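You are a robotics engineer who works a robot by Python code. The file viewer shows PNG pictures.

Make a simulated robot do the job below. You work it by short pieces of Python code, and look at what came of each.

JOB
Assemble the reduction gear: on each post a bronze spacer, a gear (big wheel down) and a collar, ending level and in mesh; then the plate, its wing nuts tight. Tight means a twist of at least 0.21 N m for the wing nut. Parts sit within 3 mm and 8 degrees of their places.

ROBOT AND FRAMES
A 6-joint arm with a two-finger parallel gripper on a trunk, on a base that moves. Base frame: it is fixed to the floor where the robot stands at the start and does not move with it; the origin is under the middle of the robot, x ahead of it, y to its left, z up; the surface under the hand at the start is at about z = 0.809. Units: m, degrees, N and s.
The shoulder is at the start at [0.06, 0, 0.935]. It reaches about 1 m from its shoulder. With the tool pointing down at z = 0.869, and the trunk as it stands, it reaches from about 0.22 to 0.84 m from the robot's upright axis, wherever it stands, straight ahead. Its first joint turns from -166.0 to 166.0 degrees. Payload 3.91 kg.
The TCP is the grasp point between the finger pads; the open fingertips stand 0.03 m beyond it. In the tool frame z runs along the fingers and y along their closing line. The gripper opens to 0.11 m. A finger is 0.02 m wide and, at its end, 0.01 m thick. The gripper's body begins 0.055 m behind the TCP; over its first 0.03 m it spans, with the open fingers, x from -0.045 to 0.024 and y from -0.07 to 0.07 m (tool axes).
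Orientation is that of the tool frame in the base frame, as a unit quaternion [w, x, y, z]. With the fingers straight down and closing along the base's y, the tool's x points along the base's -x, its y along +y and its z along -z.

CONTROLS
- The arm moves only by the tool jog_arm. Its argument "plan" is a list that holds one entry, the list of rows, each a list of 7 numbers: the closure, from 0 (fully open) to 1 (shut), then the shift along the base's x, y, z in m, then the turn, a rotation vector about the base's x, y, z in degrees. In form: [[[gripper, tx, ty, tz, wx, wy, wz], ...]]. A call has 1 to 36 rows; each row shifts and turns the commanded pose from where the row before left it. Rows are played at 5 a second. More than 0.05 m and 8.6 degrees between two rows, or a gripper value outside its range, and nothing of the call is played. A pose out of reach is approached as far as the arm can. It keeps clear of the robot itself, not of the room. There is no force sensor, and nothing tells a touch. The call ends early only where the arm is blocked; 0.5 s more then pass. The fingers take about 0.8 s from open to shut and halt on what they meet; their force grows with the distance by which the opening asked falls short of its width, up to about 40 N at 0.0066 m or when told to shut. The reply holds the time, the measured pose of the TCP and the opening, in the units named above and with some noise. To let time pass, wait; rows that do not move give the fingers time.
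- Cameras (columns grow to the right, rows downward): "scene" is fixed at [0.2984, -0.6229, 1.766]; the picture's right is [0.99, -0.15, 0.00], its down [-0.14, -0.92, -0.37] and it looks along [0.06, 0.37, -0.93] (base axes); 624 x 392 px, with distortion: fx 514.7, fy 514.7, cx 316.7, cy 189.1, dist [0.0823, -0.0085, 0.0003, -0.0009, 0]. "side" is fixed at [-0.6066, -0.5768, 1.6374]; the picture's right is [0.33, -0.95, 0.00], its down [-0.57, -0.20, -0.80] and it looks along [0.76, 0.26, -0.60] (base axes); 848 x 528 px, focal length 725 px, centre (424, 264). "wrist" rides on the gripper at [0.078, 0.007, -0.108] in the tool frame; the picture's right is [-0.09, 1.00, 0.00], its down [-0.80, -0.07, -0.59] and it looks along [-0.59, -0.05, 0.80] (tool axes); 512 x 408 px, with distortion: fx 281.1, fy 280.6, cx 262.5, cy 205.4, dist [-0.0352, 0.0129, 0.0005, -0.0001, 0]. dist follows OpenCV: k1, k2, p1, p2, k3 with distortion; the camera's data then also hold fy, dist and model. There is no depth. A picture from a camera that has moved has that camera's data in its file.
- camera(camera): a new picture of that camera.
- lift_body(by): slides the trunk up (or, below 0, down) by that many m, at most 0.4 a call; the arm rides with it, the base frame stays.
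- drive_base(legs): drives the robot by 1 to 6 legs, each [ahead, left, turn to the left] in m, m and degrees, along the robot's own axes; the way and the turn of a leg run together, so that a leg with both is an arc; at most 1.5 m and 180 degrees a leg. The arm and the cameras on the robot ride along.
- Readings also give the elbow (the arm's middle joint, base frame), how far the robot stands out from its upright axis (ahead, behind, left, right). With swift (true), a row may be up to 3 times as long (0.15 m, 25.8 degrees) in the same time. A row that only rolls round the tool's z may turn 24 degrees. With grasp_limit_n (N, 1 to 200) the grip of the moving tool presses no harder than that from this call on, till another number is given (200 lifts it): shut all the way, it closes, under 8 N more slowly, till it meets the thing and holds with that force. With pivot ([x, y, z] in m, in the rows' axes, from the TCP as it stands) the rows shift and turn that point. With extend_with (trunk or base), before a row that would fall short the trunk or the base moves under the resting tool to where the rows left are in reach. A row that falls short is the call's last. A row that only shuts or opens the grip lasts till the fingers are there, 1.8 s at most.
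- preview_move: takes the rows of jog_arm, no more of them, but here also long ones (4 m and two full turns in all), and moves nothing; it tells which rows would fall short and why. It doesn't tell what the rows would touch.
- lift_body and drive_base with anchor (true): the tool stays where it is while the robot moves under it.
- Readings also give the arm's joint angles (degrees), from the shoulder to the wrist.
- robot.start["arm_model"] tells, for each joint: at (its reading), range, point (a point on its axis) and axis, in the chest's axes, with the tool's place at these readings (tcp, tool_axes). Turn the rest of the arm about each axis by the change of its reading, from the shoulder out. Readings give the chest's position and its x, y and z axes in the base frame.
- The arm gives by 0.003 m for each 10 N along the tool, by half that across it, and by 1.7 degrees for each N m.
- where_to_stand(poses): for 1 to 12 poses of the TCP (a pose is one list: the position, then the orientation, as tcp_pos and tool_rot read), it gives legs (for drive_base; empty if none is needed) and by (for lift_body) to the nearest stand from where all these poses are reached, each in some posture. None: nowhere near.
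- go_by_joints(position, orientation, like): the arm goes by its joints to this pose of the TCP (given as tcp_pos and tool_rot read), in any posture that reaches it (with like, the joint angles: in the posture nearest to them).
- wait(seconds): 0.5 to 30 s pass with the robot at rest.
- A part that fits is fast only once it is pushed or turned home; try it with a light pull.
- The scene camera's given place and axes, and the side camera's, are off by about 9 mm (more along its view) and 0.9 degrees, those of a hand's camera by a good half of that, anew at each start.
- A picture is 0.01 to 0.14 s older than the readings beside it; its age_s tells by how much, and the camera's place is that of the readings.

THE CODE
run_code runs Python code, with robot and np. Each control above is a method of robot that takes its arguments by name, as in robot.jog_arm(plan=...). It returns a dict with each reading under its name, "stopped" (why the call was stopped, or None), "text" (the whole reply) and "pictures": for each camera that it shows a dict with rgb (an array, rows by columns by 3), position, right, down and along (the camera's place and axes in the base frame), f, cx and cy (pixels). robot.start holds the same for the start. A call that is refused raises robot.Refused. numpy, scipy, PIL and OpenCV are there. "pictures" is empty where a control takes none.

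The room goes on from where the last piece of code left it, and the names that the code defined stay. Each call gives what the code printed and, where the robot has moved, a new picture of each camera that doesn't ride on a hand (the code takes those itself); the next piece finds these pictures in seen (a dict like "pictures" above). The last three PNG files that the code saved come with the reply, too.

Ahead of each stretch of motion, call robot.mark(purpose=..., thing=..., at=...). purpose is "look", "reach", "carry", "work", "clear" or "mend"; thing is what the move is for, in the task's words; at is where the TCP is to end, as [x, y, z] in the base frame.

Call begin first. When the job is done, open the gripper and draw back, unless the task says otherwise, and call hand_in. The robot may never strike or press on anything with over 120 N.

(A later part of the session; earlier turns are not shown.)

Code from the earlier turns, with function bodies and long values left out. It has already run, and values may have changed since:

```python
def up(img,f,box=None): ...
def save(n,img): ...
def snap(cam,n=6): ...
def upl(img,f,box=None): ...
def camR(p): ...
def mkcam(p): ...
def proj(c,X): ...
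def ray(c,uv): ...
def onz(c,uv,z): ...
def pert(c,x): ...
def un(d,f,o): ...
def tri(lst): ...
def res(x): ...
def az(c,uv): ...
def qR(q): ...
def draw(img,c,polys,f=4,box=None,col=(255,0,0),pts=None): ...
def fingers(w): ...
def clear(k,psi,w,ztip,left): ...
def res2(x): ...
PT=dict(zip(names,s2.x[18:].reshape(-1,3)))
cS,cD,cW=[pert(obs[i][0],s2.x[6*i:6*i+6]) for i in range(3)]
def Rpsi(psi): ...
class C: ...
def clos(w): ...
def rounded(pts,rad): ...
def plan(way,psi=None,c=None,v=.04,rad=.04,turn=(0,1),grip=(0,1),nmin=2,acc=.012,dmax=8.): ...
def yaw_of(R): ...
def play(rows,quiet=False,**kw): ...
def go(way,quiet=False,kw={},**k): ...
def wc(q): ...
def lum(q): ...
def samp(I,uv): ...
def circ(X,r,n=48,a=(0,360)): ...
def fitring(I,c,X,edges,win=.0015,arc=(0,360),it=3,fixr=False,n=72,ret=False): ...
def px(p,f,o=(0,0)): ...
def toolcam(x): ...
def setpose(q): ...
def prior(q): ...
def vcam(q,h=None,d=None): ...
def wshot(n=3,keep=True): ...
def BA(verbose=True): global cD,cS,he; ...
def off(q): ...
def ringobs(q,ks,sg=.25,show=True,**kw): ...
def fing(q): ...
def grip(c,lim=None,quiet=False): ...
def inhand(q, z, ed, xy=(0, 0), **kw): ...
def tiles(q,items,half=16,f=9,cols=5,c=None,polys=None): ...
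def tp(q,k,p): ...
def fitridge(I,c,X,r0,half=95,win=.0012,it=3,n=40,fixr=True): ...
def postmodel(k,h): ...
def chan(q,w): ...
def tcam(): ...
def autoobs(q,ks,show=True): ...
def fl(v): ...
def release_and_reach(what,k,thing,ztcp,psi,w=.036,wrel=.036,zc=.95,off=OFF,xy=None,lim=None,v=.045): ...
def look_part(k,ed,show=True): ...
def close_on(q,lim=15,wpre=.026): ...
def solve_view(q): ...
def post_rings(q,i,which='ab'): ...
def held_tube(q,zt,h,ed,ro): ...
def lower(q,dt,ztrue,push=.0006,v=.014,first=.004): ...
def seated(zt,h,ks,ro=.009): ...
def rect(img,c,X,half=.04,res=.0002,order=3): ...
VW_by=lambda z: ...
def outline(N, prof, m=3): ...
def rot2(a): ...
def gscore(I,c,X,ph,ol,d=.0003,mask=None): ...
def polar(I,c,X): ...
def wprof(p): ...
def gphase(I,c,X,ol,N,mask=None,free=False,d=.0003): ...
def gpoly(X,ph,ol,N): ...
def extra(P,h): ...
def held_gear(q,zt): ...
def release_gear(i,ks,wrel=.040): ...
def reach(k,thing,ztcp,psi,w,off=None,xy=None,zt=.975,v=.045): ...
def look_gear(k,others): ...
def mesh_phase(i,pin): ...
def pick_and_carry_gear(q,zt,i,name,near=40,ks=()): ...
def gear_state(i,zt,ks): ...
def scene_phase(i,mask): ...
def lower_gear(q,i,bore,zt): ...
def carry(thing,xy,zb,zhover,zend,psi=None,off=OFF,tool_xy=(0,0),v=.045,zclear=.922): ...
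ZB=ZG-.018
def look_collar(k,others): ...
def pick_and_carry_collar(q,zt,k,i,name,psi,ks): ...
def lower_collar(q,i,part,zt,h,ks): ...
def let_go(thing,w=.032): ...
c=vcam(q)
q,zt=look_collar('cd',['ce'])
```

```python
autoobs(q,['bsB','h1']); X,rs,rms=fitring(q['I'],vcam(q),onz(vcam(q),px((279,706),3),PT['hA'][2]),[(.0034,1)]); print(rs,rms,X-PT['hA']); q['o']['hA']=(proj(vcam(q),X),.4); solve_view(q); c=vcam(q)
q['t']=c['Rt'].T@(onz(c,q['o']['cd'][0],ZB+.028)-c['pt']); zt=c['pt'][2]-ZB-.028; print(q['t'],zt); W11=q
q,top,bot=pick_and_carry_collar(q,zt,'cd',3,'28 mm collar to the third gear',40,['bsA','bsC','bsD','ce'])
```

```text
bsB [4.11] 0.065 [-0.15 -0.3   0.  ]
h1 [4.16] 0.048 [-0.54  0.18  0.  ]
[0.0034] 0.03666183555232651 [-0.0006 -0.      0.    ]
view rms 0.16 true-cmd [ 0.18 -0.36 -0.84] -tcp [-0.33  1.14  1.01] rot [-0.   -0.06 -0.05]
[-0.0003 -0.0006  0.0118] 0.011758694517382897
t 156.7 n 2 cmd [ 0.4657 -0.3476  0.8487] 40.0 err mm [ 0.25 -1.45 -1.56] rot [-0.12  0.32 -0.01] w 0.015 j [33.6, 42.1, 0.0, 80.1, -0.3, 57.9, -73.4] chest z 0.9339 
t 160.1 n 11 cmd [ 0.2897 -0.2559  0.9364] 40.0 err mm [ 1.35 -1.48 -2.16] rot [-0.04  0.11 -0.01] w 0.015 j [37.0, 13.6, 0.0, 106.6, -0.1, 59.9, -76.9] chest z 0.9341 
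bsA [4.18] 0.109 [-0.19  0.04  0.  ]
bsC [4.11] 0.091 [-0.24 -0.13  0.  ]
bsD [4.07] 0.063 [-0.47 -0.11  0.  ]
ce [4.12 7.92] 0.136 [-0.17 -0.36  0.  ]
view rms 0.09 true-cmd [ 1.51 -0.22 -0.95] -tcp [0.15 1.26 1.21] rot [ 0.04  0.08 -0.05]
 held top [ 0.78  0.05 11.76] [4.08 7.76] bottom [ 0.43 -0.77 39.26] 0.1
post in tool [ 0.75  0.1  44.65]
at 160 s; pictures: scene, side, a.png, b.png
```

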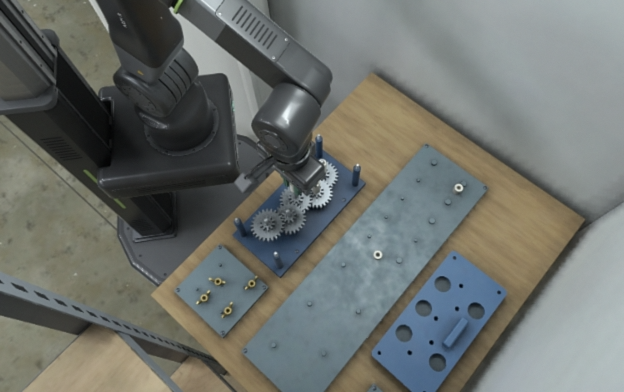

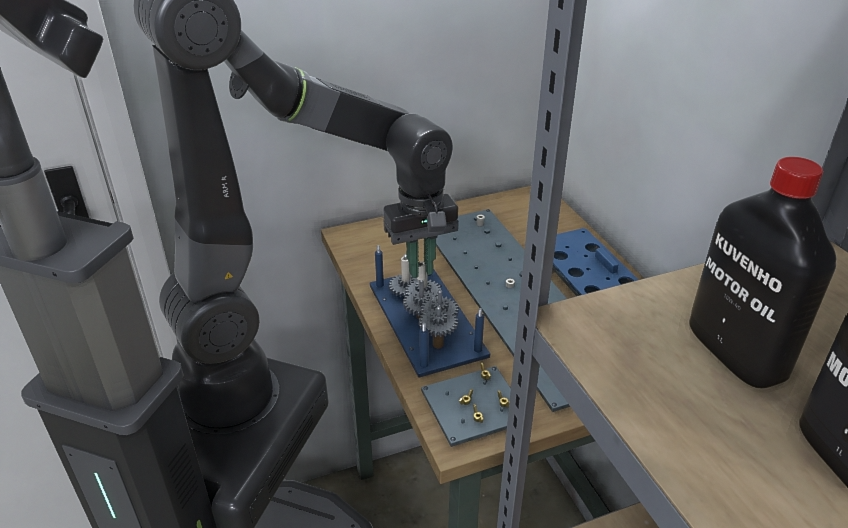

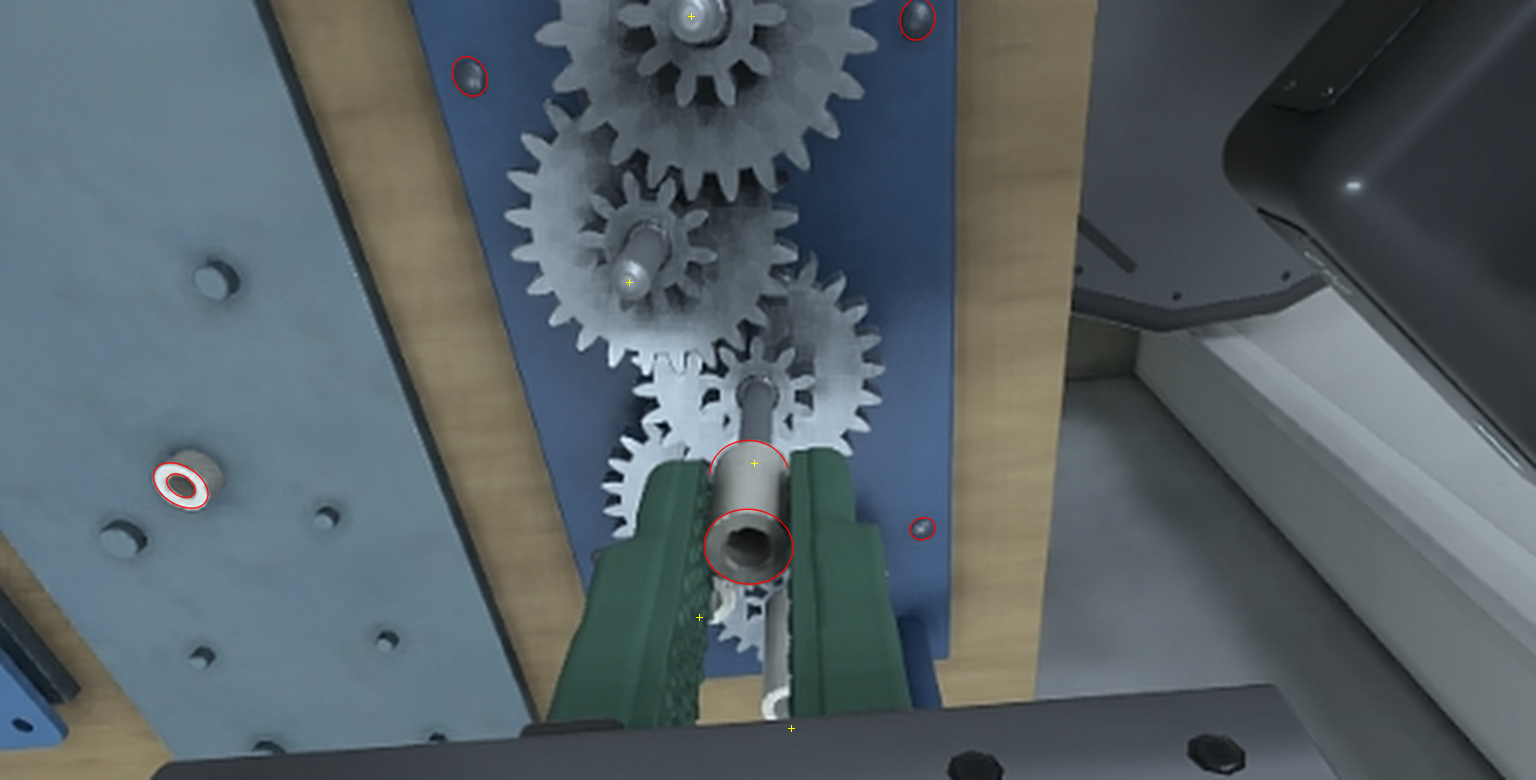

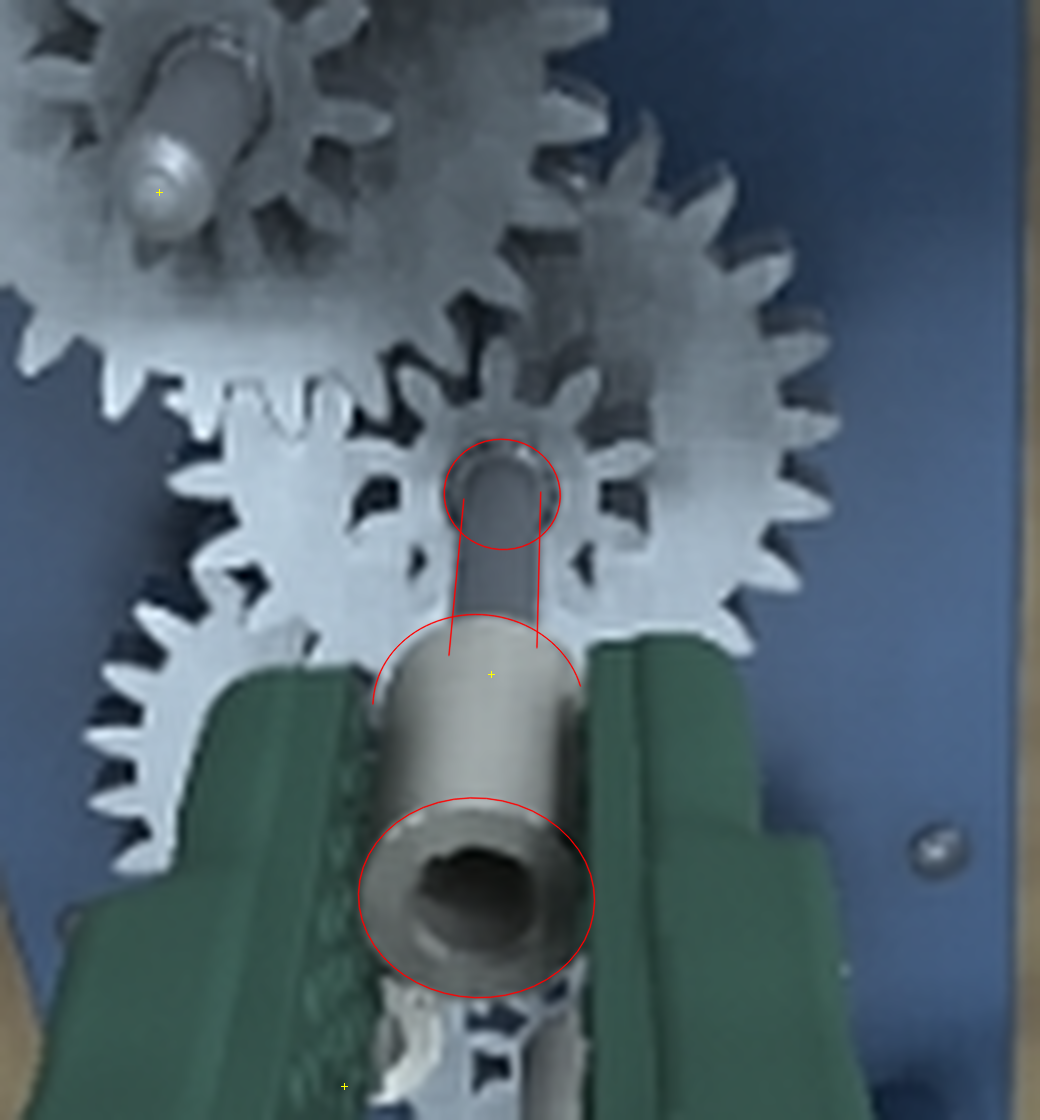

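```python
q,hh=lower_collar(q,3,np.array([.0005,0,0]),zt,.028,['bsA','bsC','bsD','ce'])
```

```text
corr [0.25 0.1 ]
t 162.0 n 9 cmd [ 0.2895 -0.256   0.8942] 40.0 err mm [-0.19  1.01  0.12] rot [-0.15  0.07 -0.01] w 0.015 j [37.1, 17.8, 0.0, 109.9, -0.1, 52.3, -77.0] chest z 0.9342 
view rms 0.06 true-cmd [ 0.97 -0.03  0.59] -tcp [ 1.16 -1.04  0.48] rot [-0.08  0.01 -0.09]
 held top [ 0.22  0.11 11.76] [4.84 8.19] bottom [ 0.19 -0.04 39.26] 0.07
collar top above level mm 0.22 post in tool [ 0.24 -0.42  4.01]
at 162 s; pictures: scene, side, a.png
```

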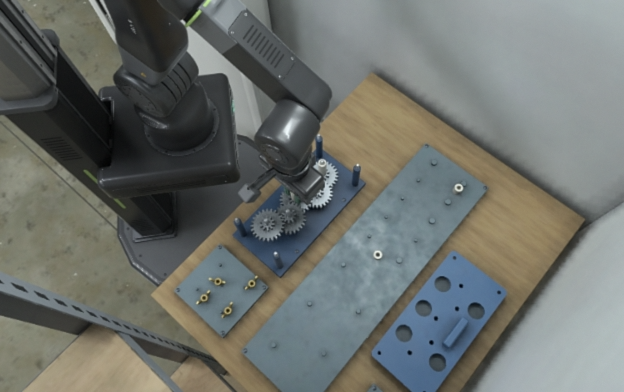

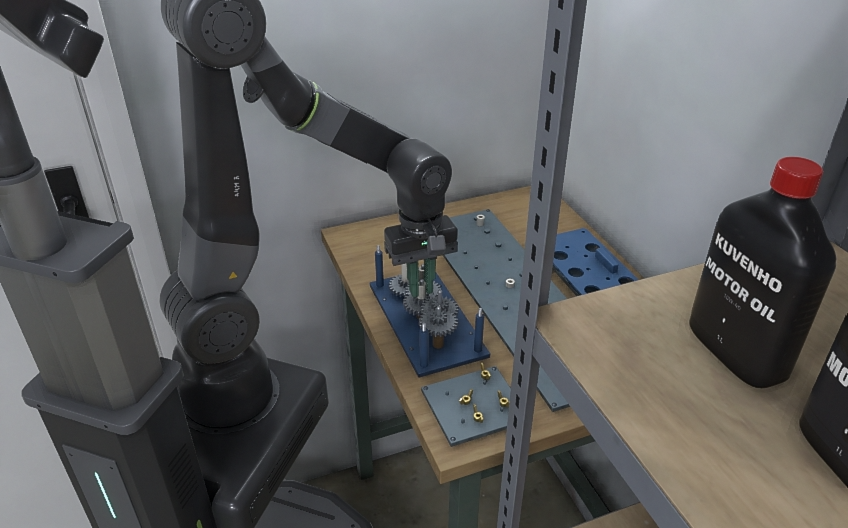

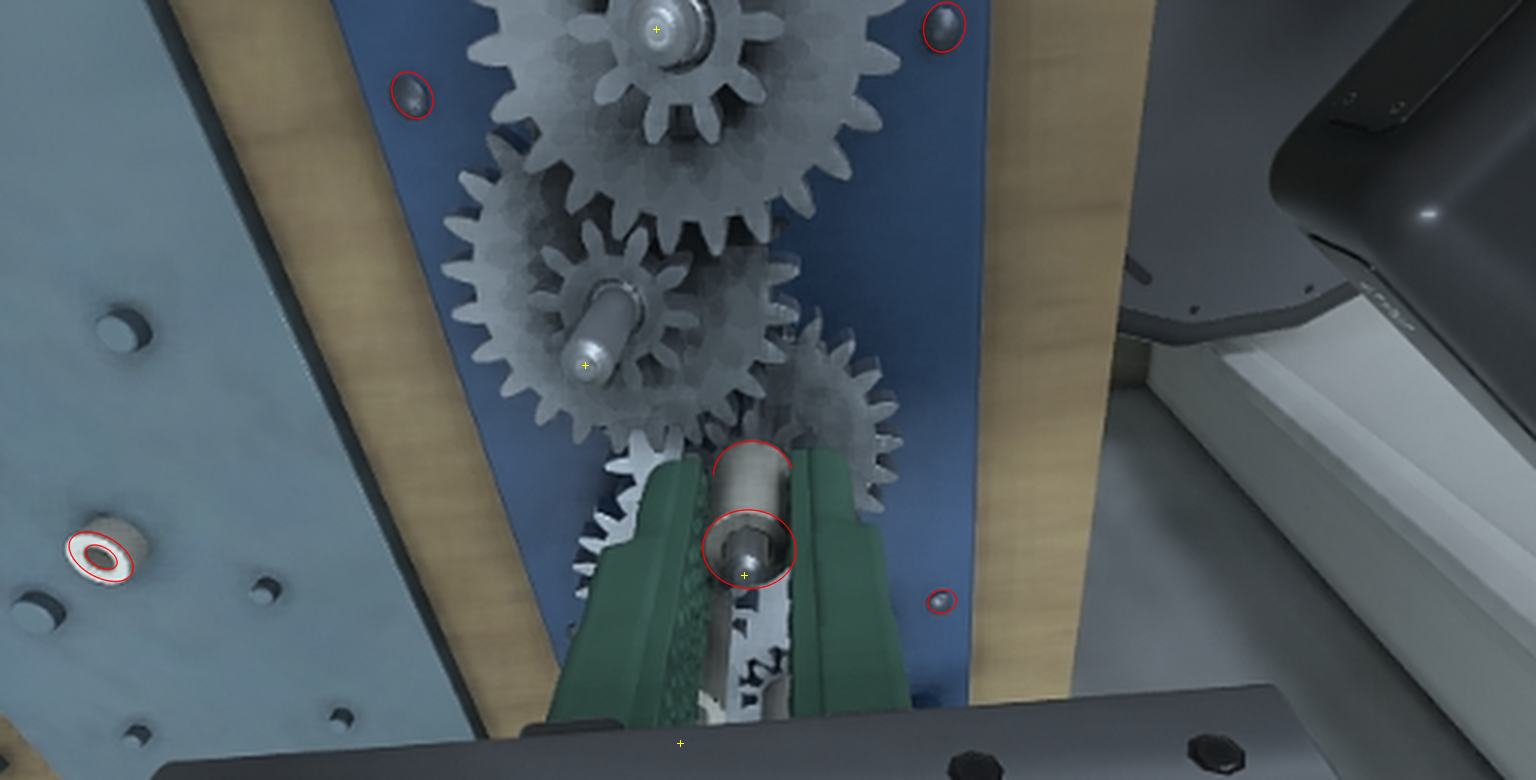

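```python
let_go('28 mm collar')
OFF=np.array([.0007,-.0005,.0])
reach('cb','19 mm collar',ZB+.019+.0175,40,.032,zt=.962)
q,zt=look_collar('cb',['ts2'])
```

```text
t 166.5 n 15 cmd [ 0.6082 -0.2733  0.8446] 40.0 err mm [-0.52 -0.92 -0.76] rot [-0.04  0.11 -0.01] w 0.0319 j [20.4, 50.9, 0.0, 63.7, -0.1, 65.5, -60.4] chest z 0.9344 
cb in tool mm [-1.02  0.16 17.06] r [4.5  7.98] 0.109 vs map [0.28 0.57 0.  ]
view rms 0.37 true-cmd [-0.05 -1.38  0.03] -tcp [ 0.48 -0.46  0.78] rot [-0.01  0.03 -0.09]
t [-1.27  0.11 17.48] top above tray 0.019047696544294168
at 167 s; pictures: scene, side, a.png
```

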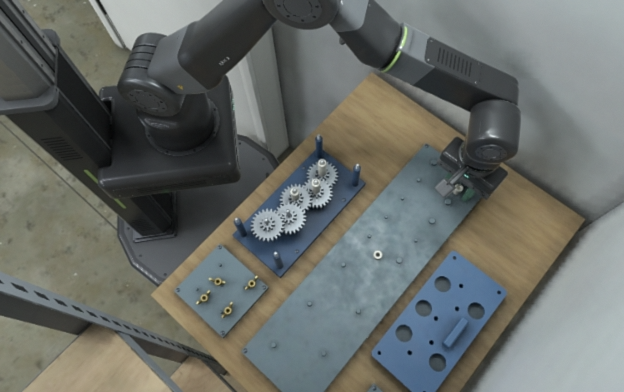

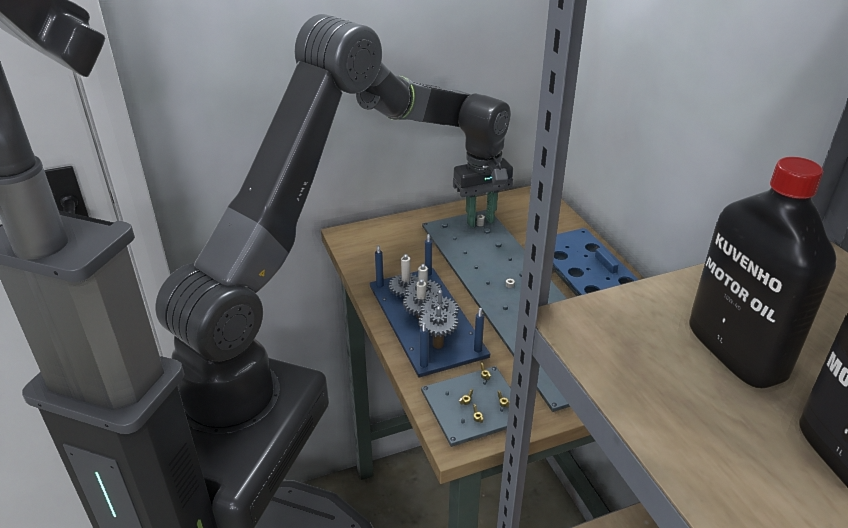

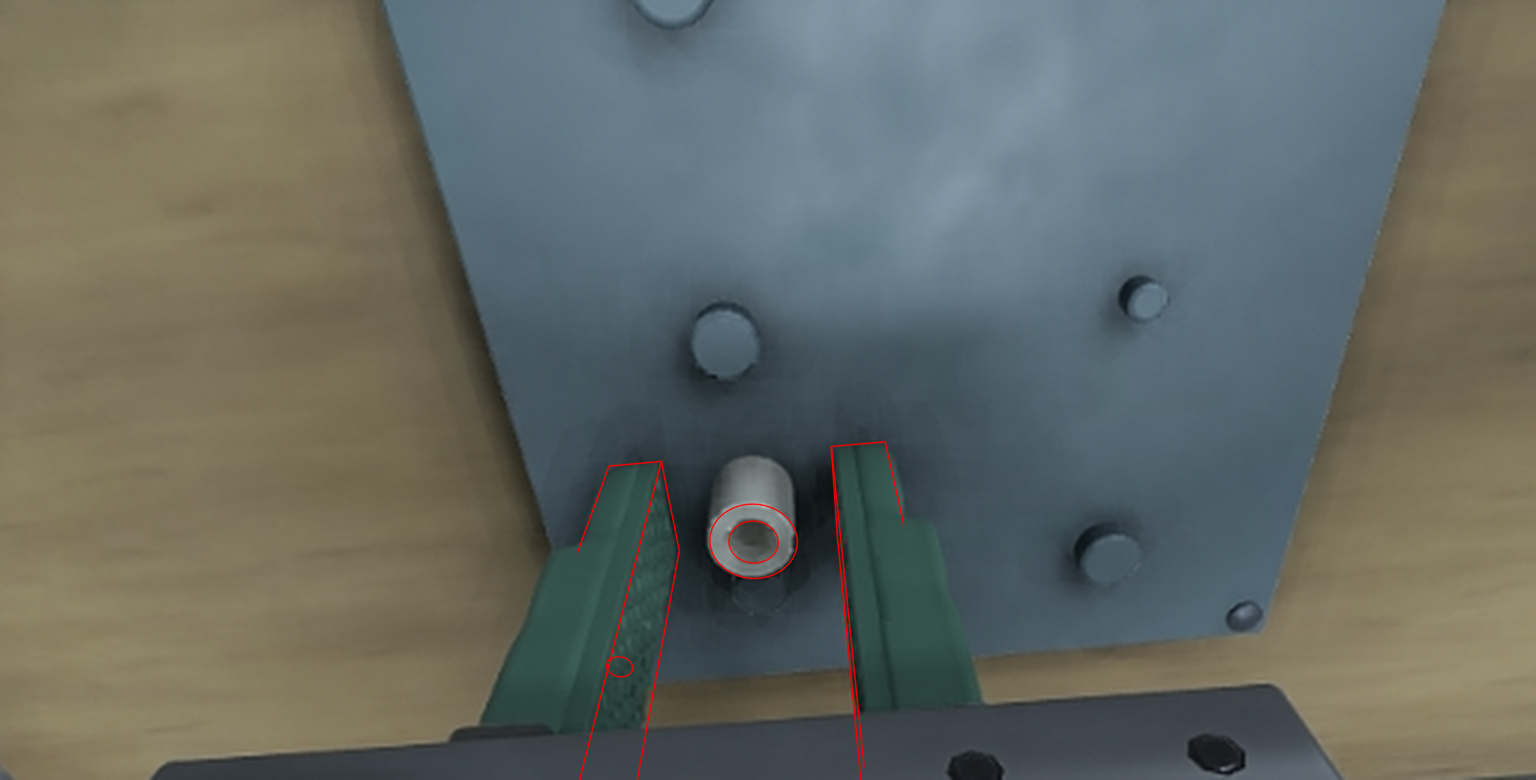

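```python
q['o'].pop('ts2'); autoobs(q,['ts1']); solve_view(q); c=vcam(q)
q['t']=c['Rt'].T@(onz(c,q['o']['cb'][0],ZB+.019)-c['pt']); zt=c['pt'][2]-ZB-.019; print(q['t'],zt)
q,top,bot=pick_and_carry_collar(q,zt,'cb',4,'19 mm collar to the fourth gear',40,['bsA','bsC','bsD','ce'])
```

```text
ts1 [4.14] 0.143 [-0.13  0.45  0.  ]
view rms 0.03 true-cmd [ 0.25 -1.15 -0.72] -tcp [ 0.77 -0.24  0.04] rot [-0.    0.09 -0.1 ]
[-0.0008  0.0002  0.0168] 0.016783543148610653
t 169.0 n 2 cmd [ 0.6088 -0.2726  0.8446] 40.0 err mm [-0.05 -1.01 -0.46] rot [-0.15  0.07 -0.01] w 0.0155 j [20.4, 50.7, 0.0, 63.9, -0.1, 65.3, -60.3] chest z 0.9344 
t 173.0 n 14 cmd [ 0.2723 -0.2946  0.9328] 40.0 err mm [-0.59  0.63  0.02] rot [-0.23  0.28 -0.01] w 0.0155 j [43.6, 16.0, 0.0, 104.2, -0.3, 59.8, -83.5] chest z 0.9348 
bsA [4.17] 0.15 [-0.3   0.51  0.  ]
bsC [4.14] 0.094 [-0.35  0.2   0.  ]
bsD [4.09] 0.103 [-0.48  0.23  0.  ]
ce [4.05 7.83] 0.136 [-0.12  0.03  0.  ]
view rms 0.06 true-cmd [0.37 0.37 0.19] -tcp [ 0.96 -0.26  0.18] rot [-0.13  0.12 -0.03]
 held top [ 0.24  0.14 16.78] [4.12 7.68] bottom [-0.5   0.98 35.28] 0.09
post in tool [ 0.17 -0.87 42.36]
at 173 s; pictures: scene, side, a.png, b.png
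```

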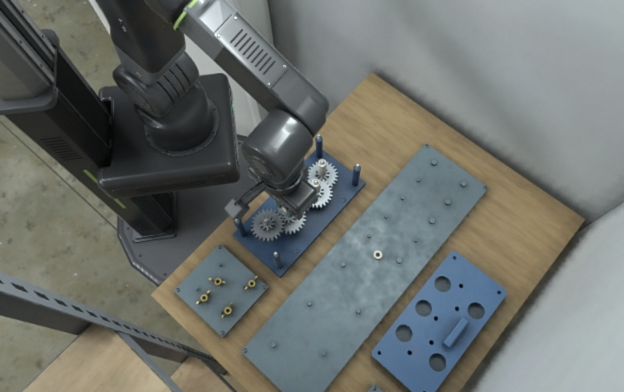

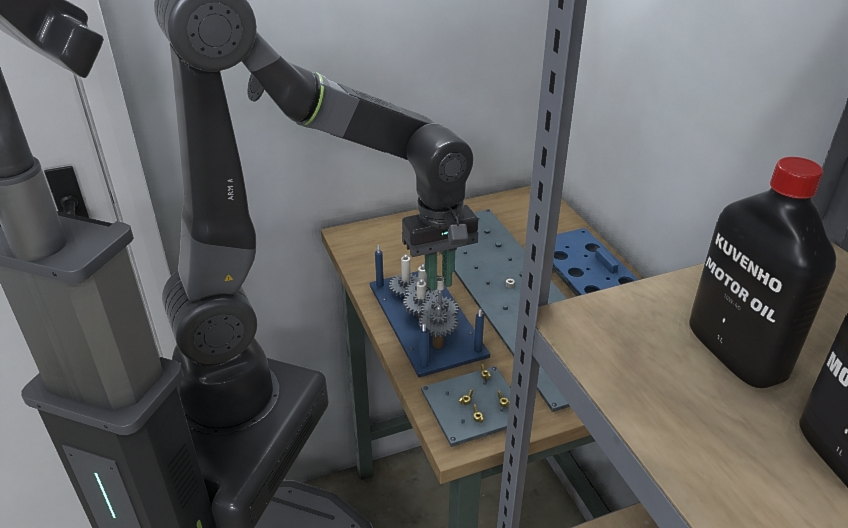

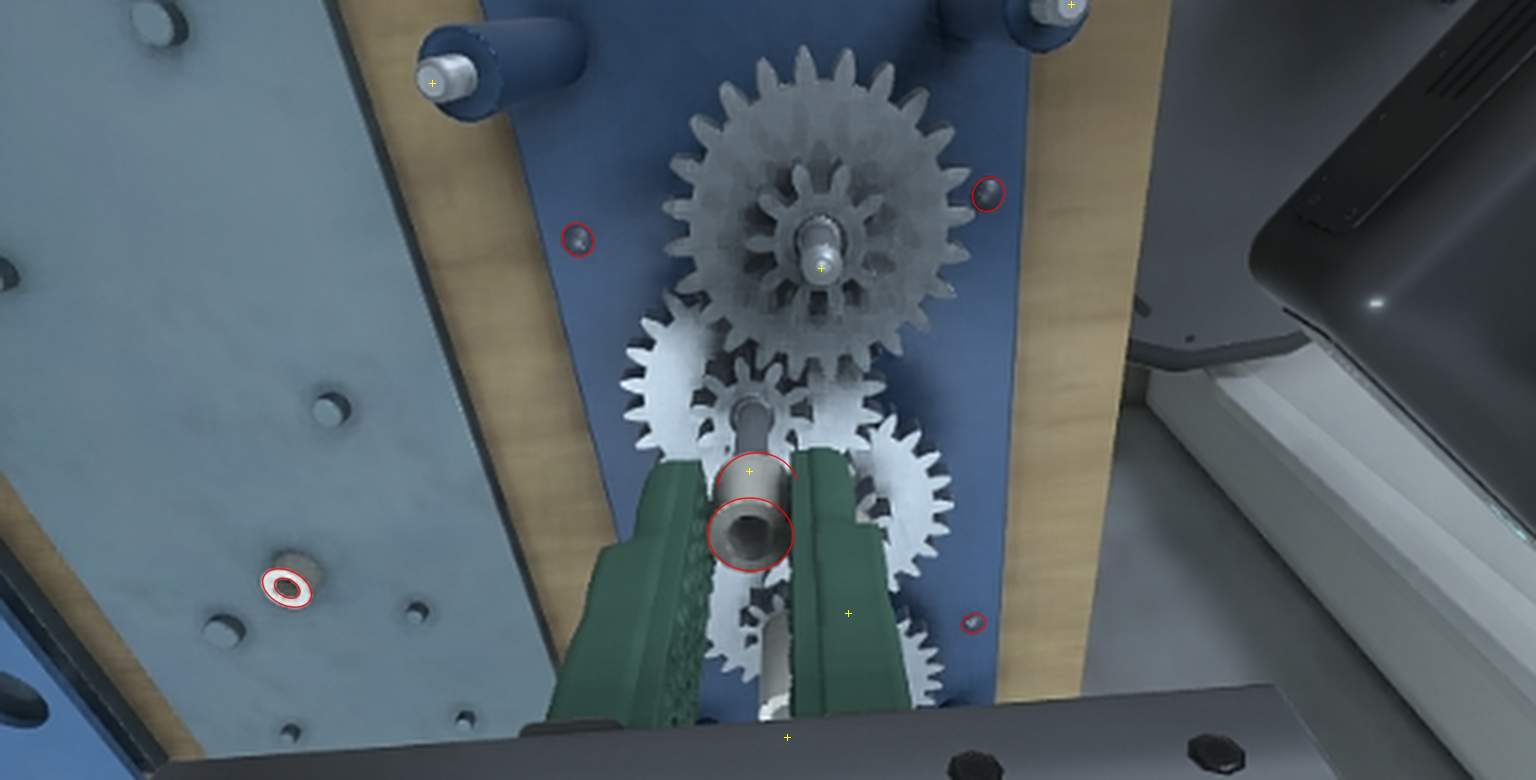

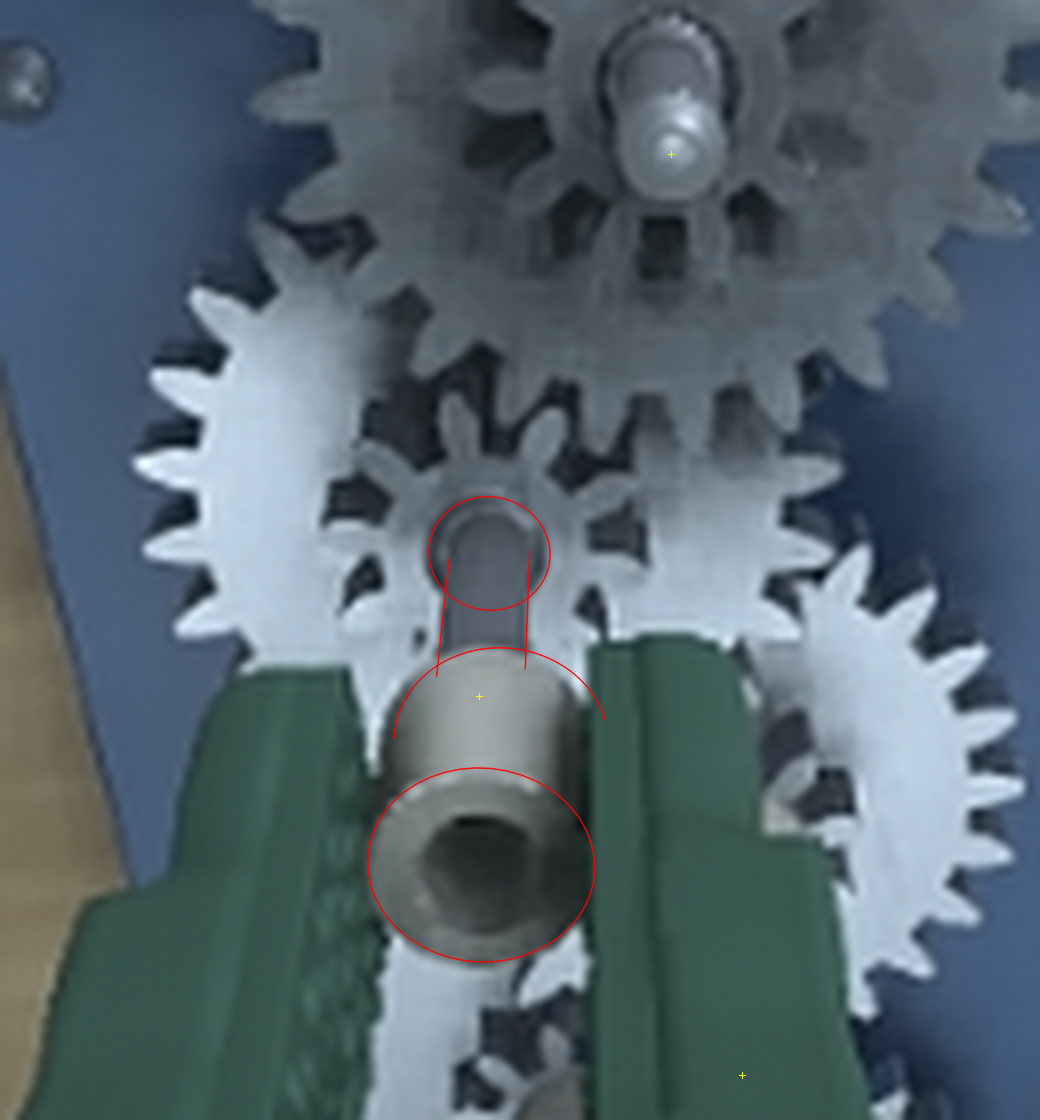

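```python
q,hh=lower_collar(q,4,np.array([-.0002,0,0]),zt,.019,['bsA','bsC','bsD','ce'])
```

```text
corr [ 0.37 -0.87]
t 174.7 n 8 cmd [ 0.2726 -0.2955  0.8986] 40.0 err mm [-0.06 -0.37  1.06] rot [-0.12  0.32 -0.01] w 0.0155 j [43.8, 19.5, 0.0, 106.5, -0.3, 54.1, -83.6] chest z 0.9348 
view rms 0.05 true-cmd [ 0.57 -0.27  1.31] -tcp [0.63 0.1  0.25] rot [-0.03  0.19 -0.06]
 held top [-0.53  0.14 16.78] [5.   8.39] bottom [-0.53  0.07 35.28] 0.07
collar top above level mm 0.37 post in tool [-0.35  0.59  9.33]
at 175 s; pictures: scene, side, a.png
```

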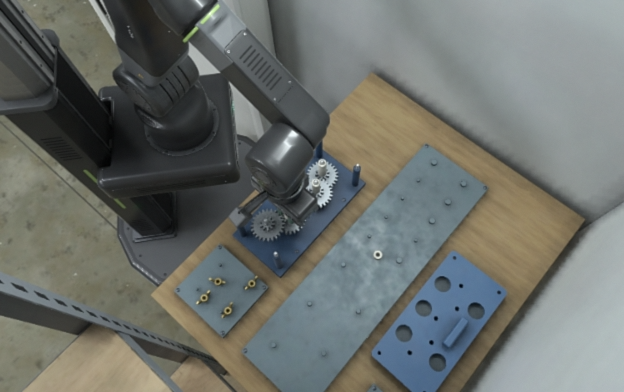

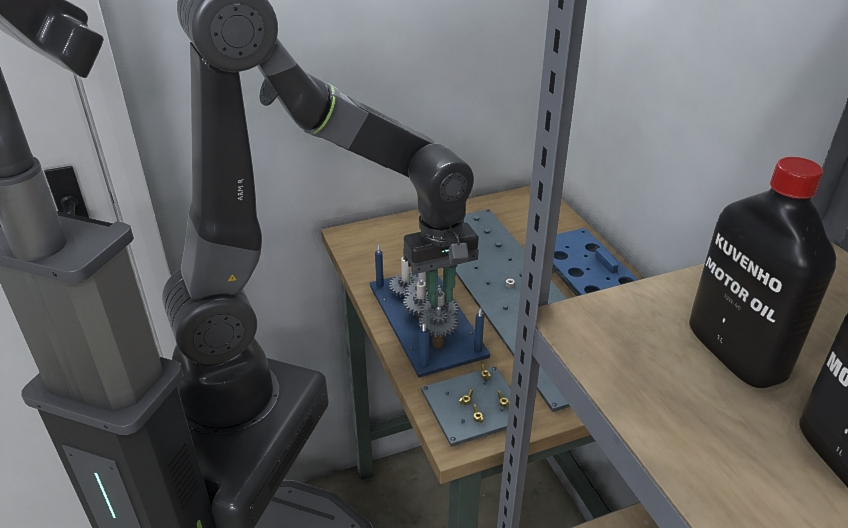

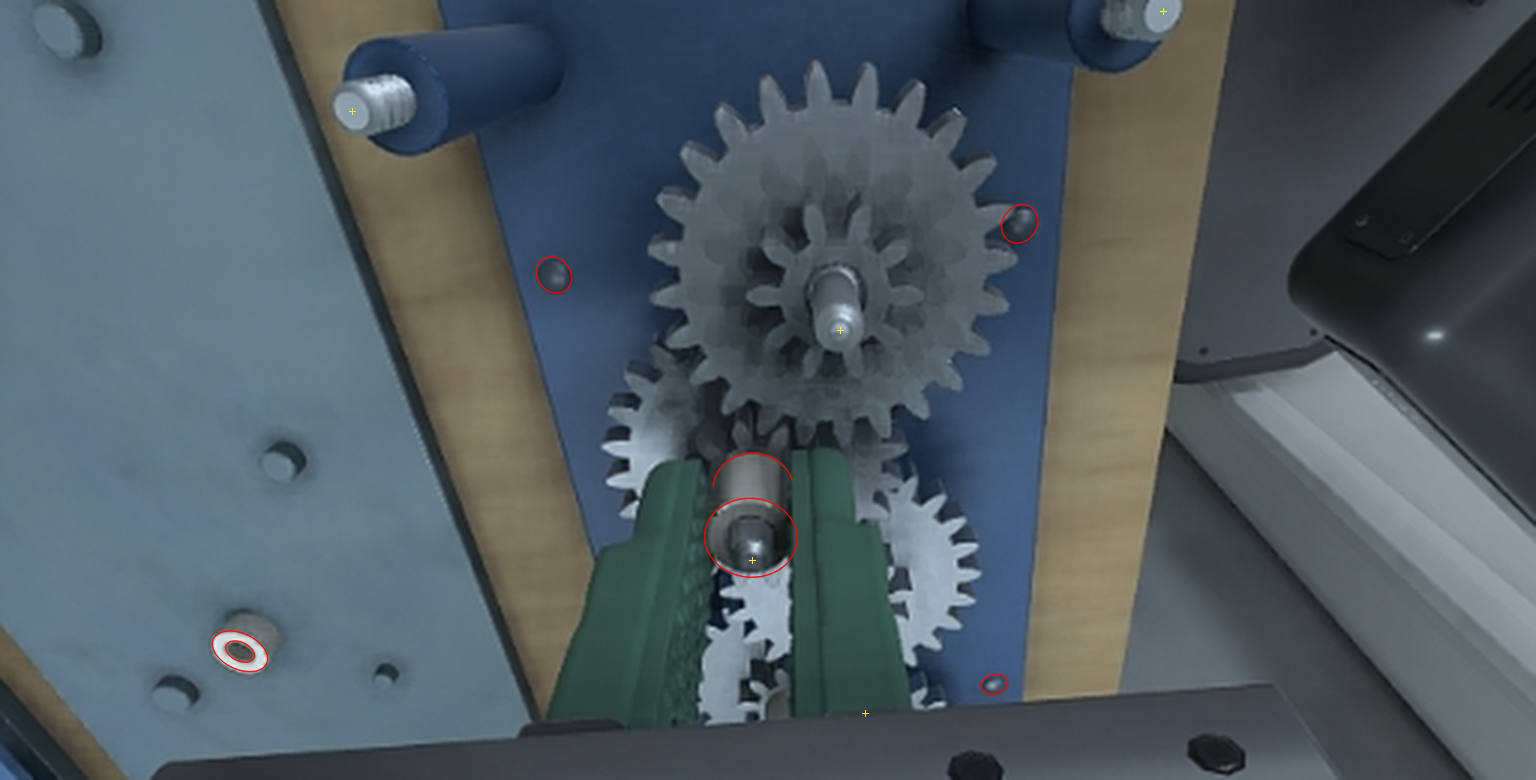

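```python
let_go('19 mm collar')
reach('ce','shortest collar',ZB+.010+.0233,40,.031,zt=.962)
q,zt=look_collar('ce',['bsB'])
```

```text
t 178.2 n 12 cmd [ 0.4283 -0.3804  0.8414] 40.0 err mm [ 1.35 -0.44 -1.56] rot [ 0.14  0.29 -0.01] w 0.0311 j [38.8, 42.4, 0.0, 80.9, -0.1, 56.9, -78.8] chest z 0.9351 
ce in tool mm [ 0.42  0.11 23.09] r [4.32 7.98] 0.106 vs map [-0.03 -0.1   0.  ]
view rms 0.03 true-cmd [ 1.14 -0.39 -0.54] -tcp [-0.21  0.05  1.01] rot [ 0.16  0.19 -0.08]
t [ 0.37  0.1  23.18] top above tray 0.009580493815533608
at 178 s; pictures: scene, side, a.png
```

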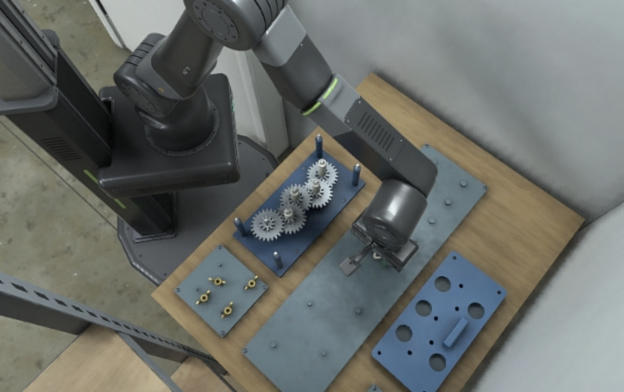

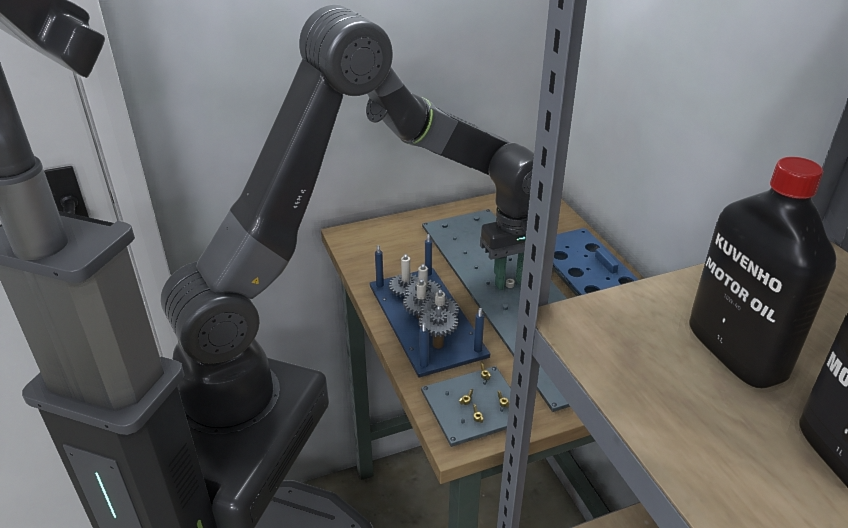

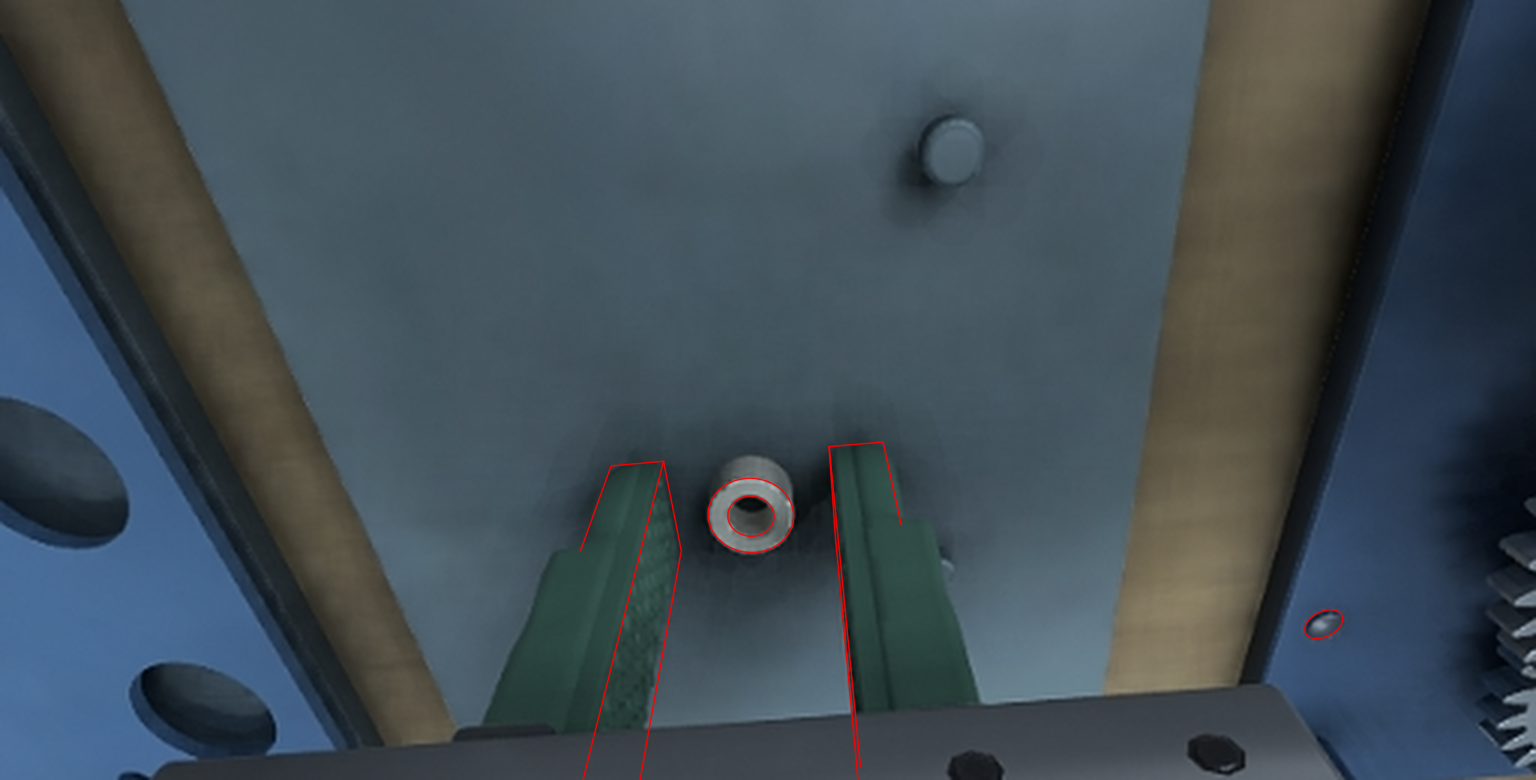

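```python
zt=vcam(q)['pt'][2]-ZB-.010
q,top,bot=pick_and_carry_collar(q,zt,'ce',5,'shortest collar to the top gear',40,['bsC','bsD','ns2'])
```

```text
t 180.9 n 1 cmd [ 0.4283 -0.3804  0.8414] 40.0 err mm [ 1.25 -0.74 -1.46] rot [ 0.18  0.19 -0.01] w 0.0151 j [38.8, 42.5, 0.0, 80.9, 0.0, 56.9, -78.9] chest z 0.9351 
t 183.6 n 11 cmd [ 0.2314 -0.306   0.9298] 40.0 err mm [-0.23 -1.59 -0.06] rot [ 0.07  0.15 -0.01] w 0.0151 j [50.0, 15.0, 0.0, 106.0, -0.2, 59.1, -90.0] chest z 0.9343 
bsC [3.97] 0.105 [0.21 0.23 0.  ]
bsD [4.14] 0.096 [0.1  0.23 0.  ]
ns2 [4.03] 0.068 [-0.22 -0.13  0.  ]
view rms 0.16 true-cmd [ 0.42 -1.18 -0.45] -tcp [ 0.65  0.4  -0.39] rot [0.1  0.1  0.01]
 held top [ 0.73 -0.01 22.76] [4.37 7.39] bottom [ 0.43 -1.48 32.26] 0.18
post in tool [-0.66  0.25 38.56]
at 184 s; pictures: scene, side, a.png, b.png
```

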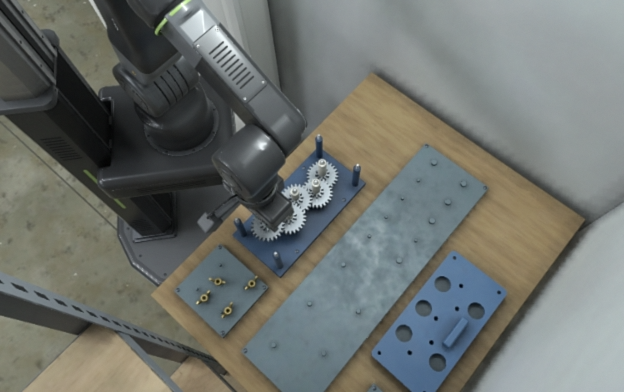

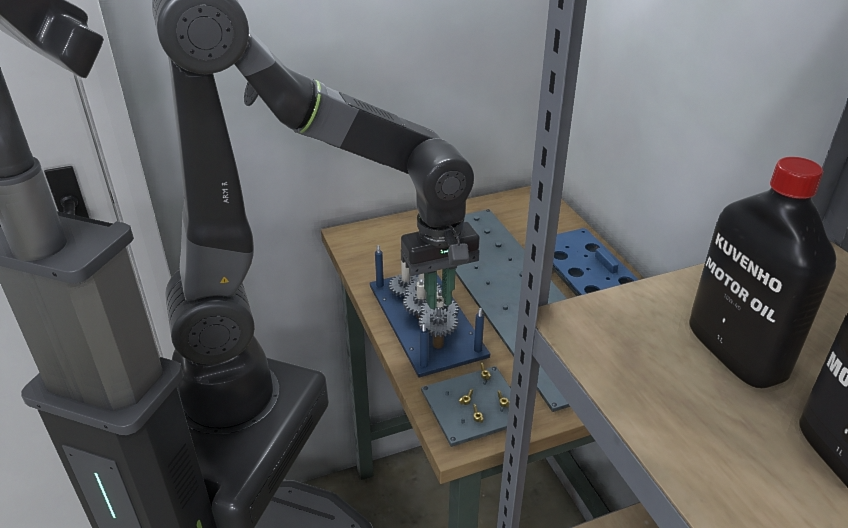

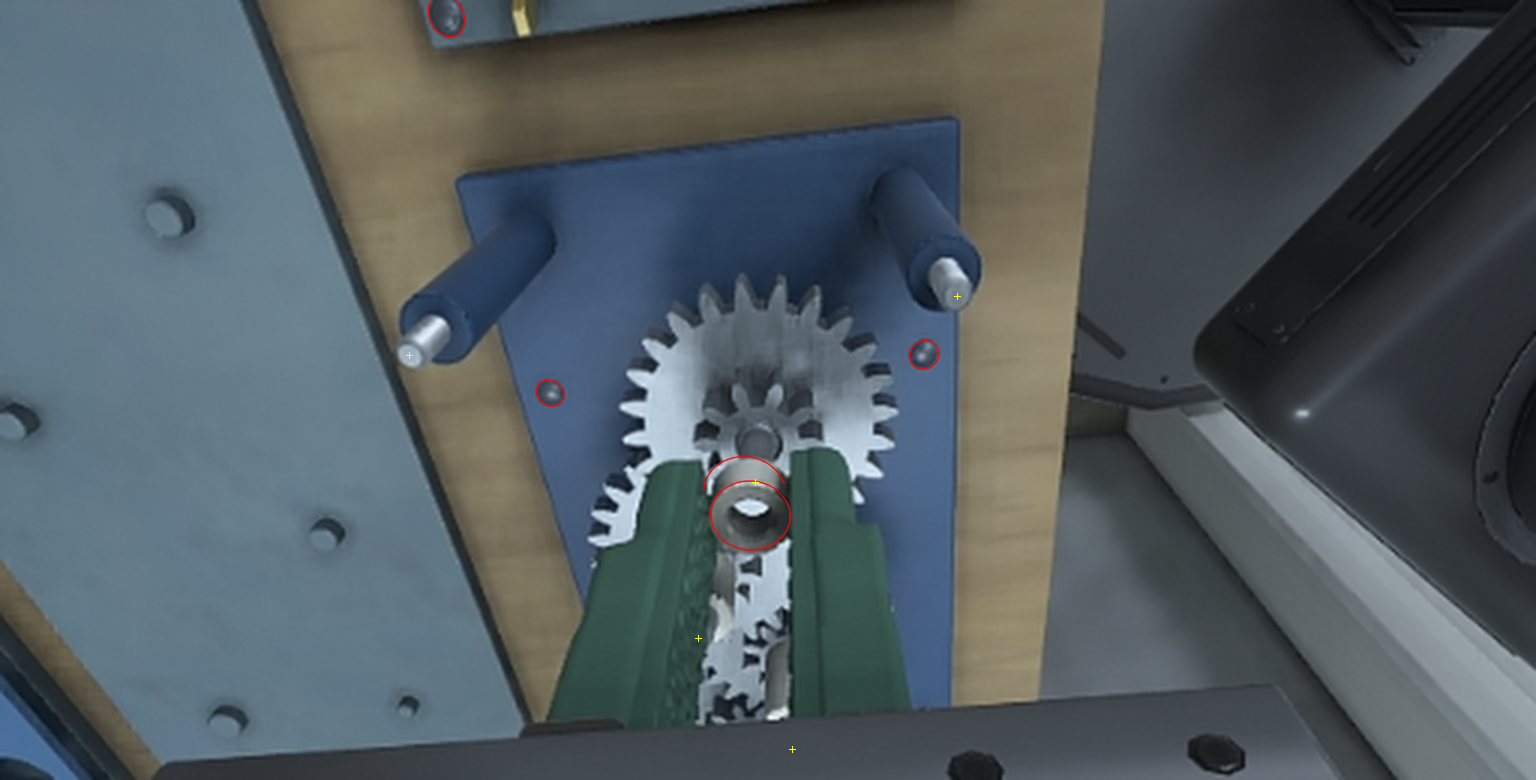

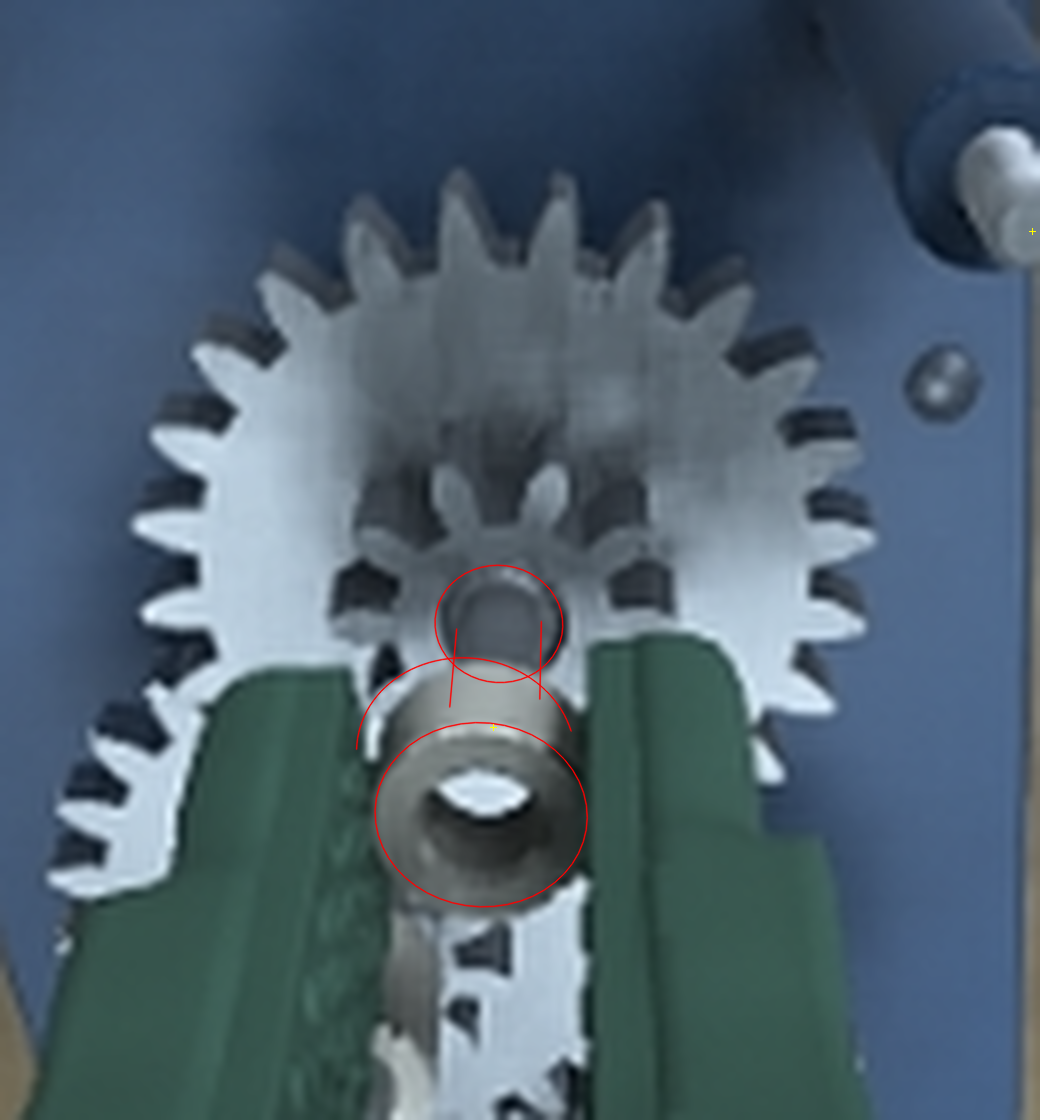

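```python
q,hh=lower_collar(q,5,np.array([.0003,-.00015,0]),zt,.010,['bsC','bsD','ns2'])
S=snap('scene',8); S['I']=lum(S); S2=S
save('b.png',upl(S['rgb'],8,(360,245,515,392)))
save('c.png',rect(S['rgb'],cS,np.array([.512,-.51,PT['h1'][2]]),half=.15,res=.00025))
```

```text
corr [-0.96  0.4 ]
t 185.3 n 7 cmd [ 0.2319 -0.3051  0.9049] 40.0 err mm [ 1.08 -0.91  0.67] rot [ 0.04 -0.11 -0.01] w 0.0151 j [50.0, 17.3, 0.0, 108.1, 0.1, 54.5, -90.1] chest z 0.9343 
view rms 0.03 true-cmd [ 0.41 -0.88  0.46] -tcp [-0.67  0.04 -0.21] rot [ 0.05 -0.05  0.01]
 held top [ 0.6  -0.16 22.76] [4.41 7.41] bottom [-0.1  -0.05 32.26] 0.05
collar top above level mm -0.17 post in tool [ 0.52 -0.29 14.64]
at 185 s; pictures: scene, side, a.png, b.png, c.png
```

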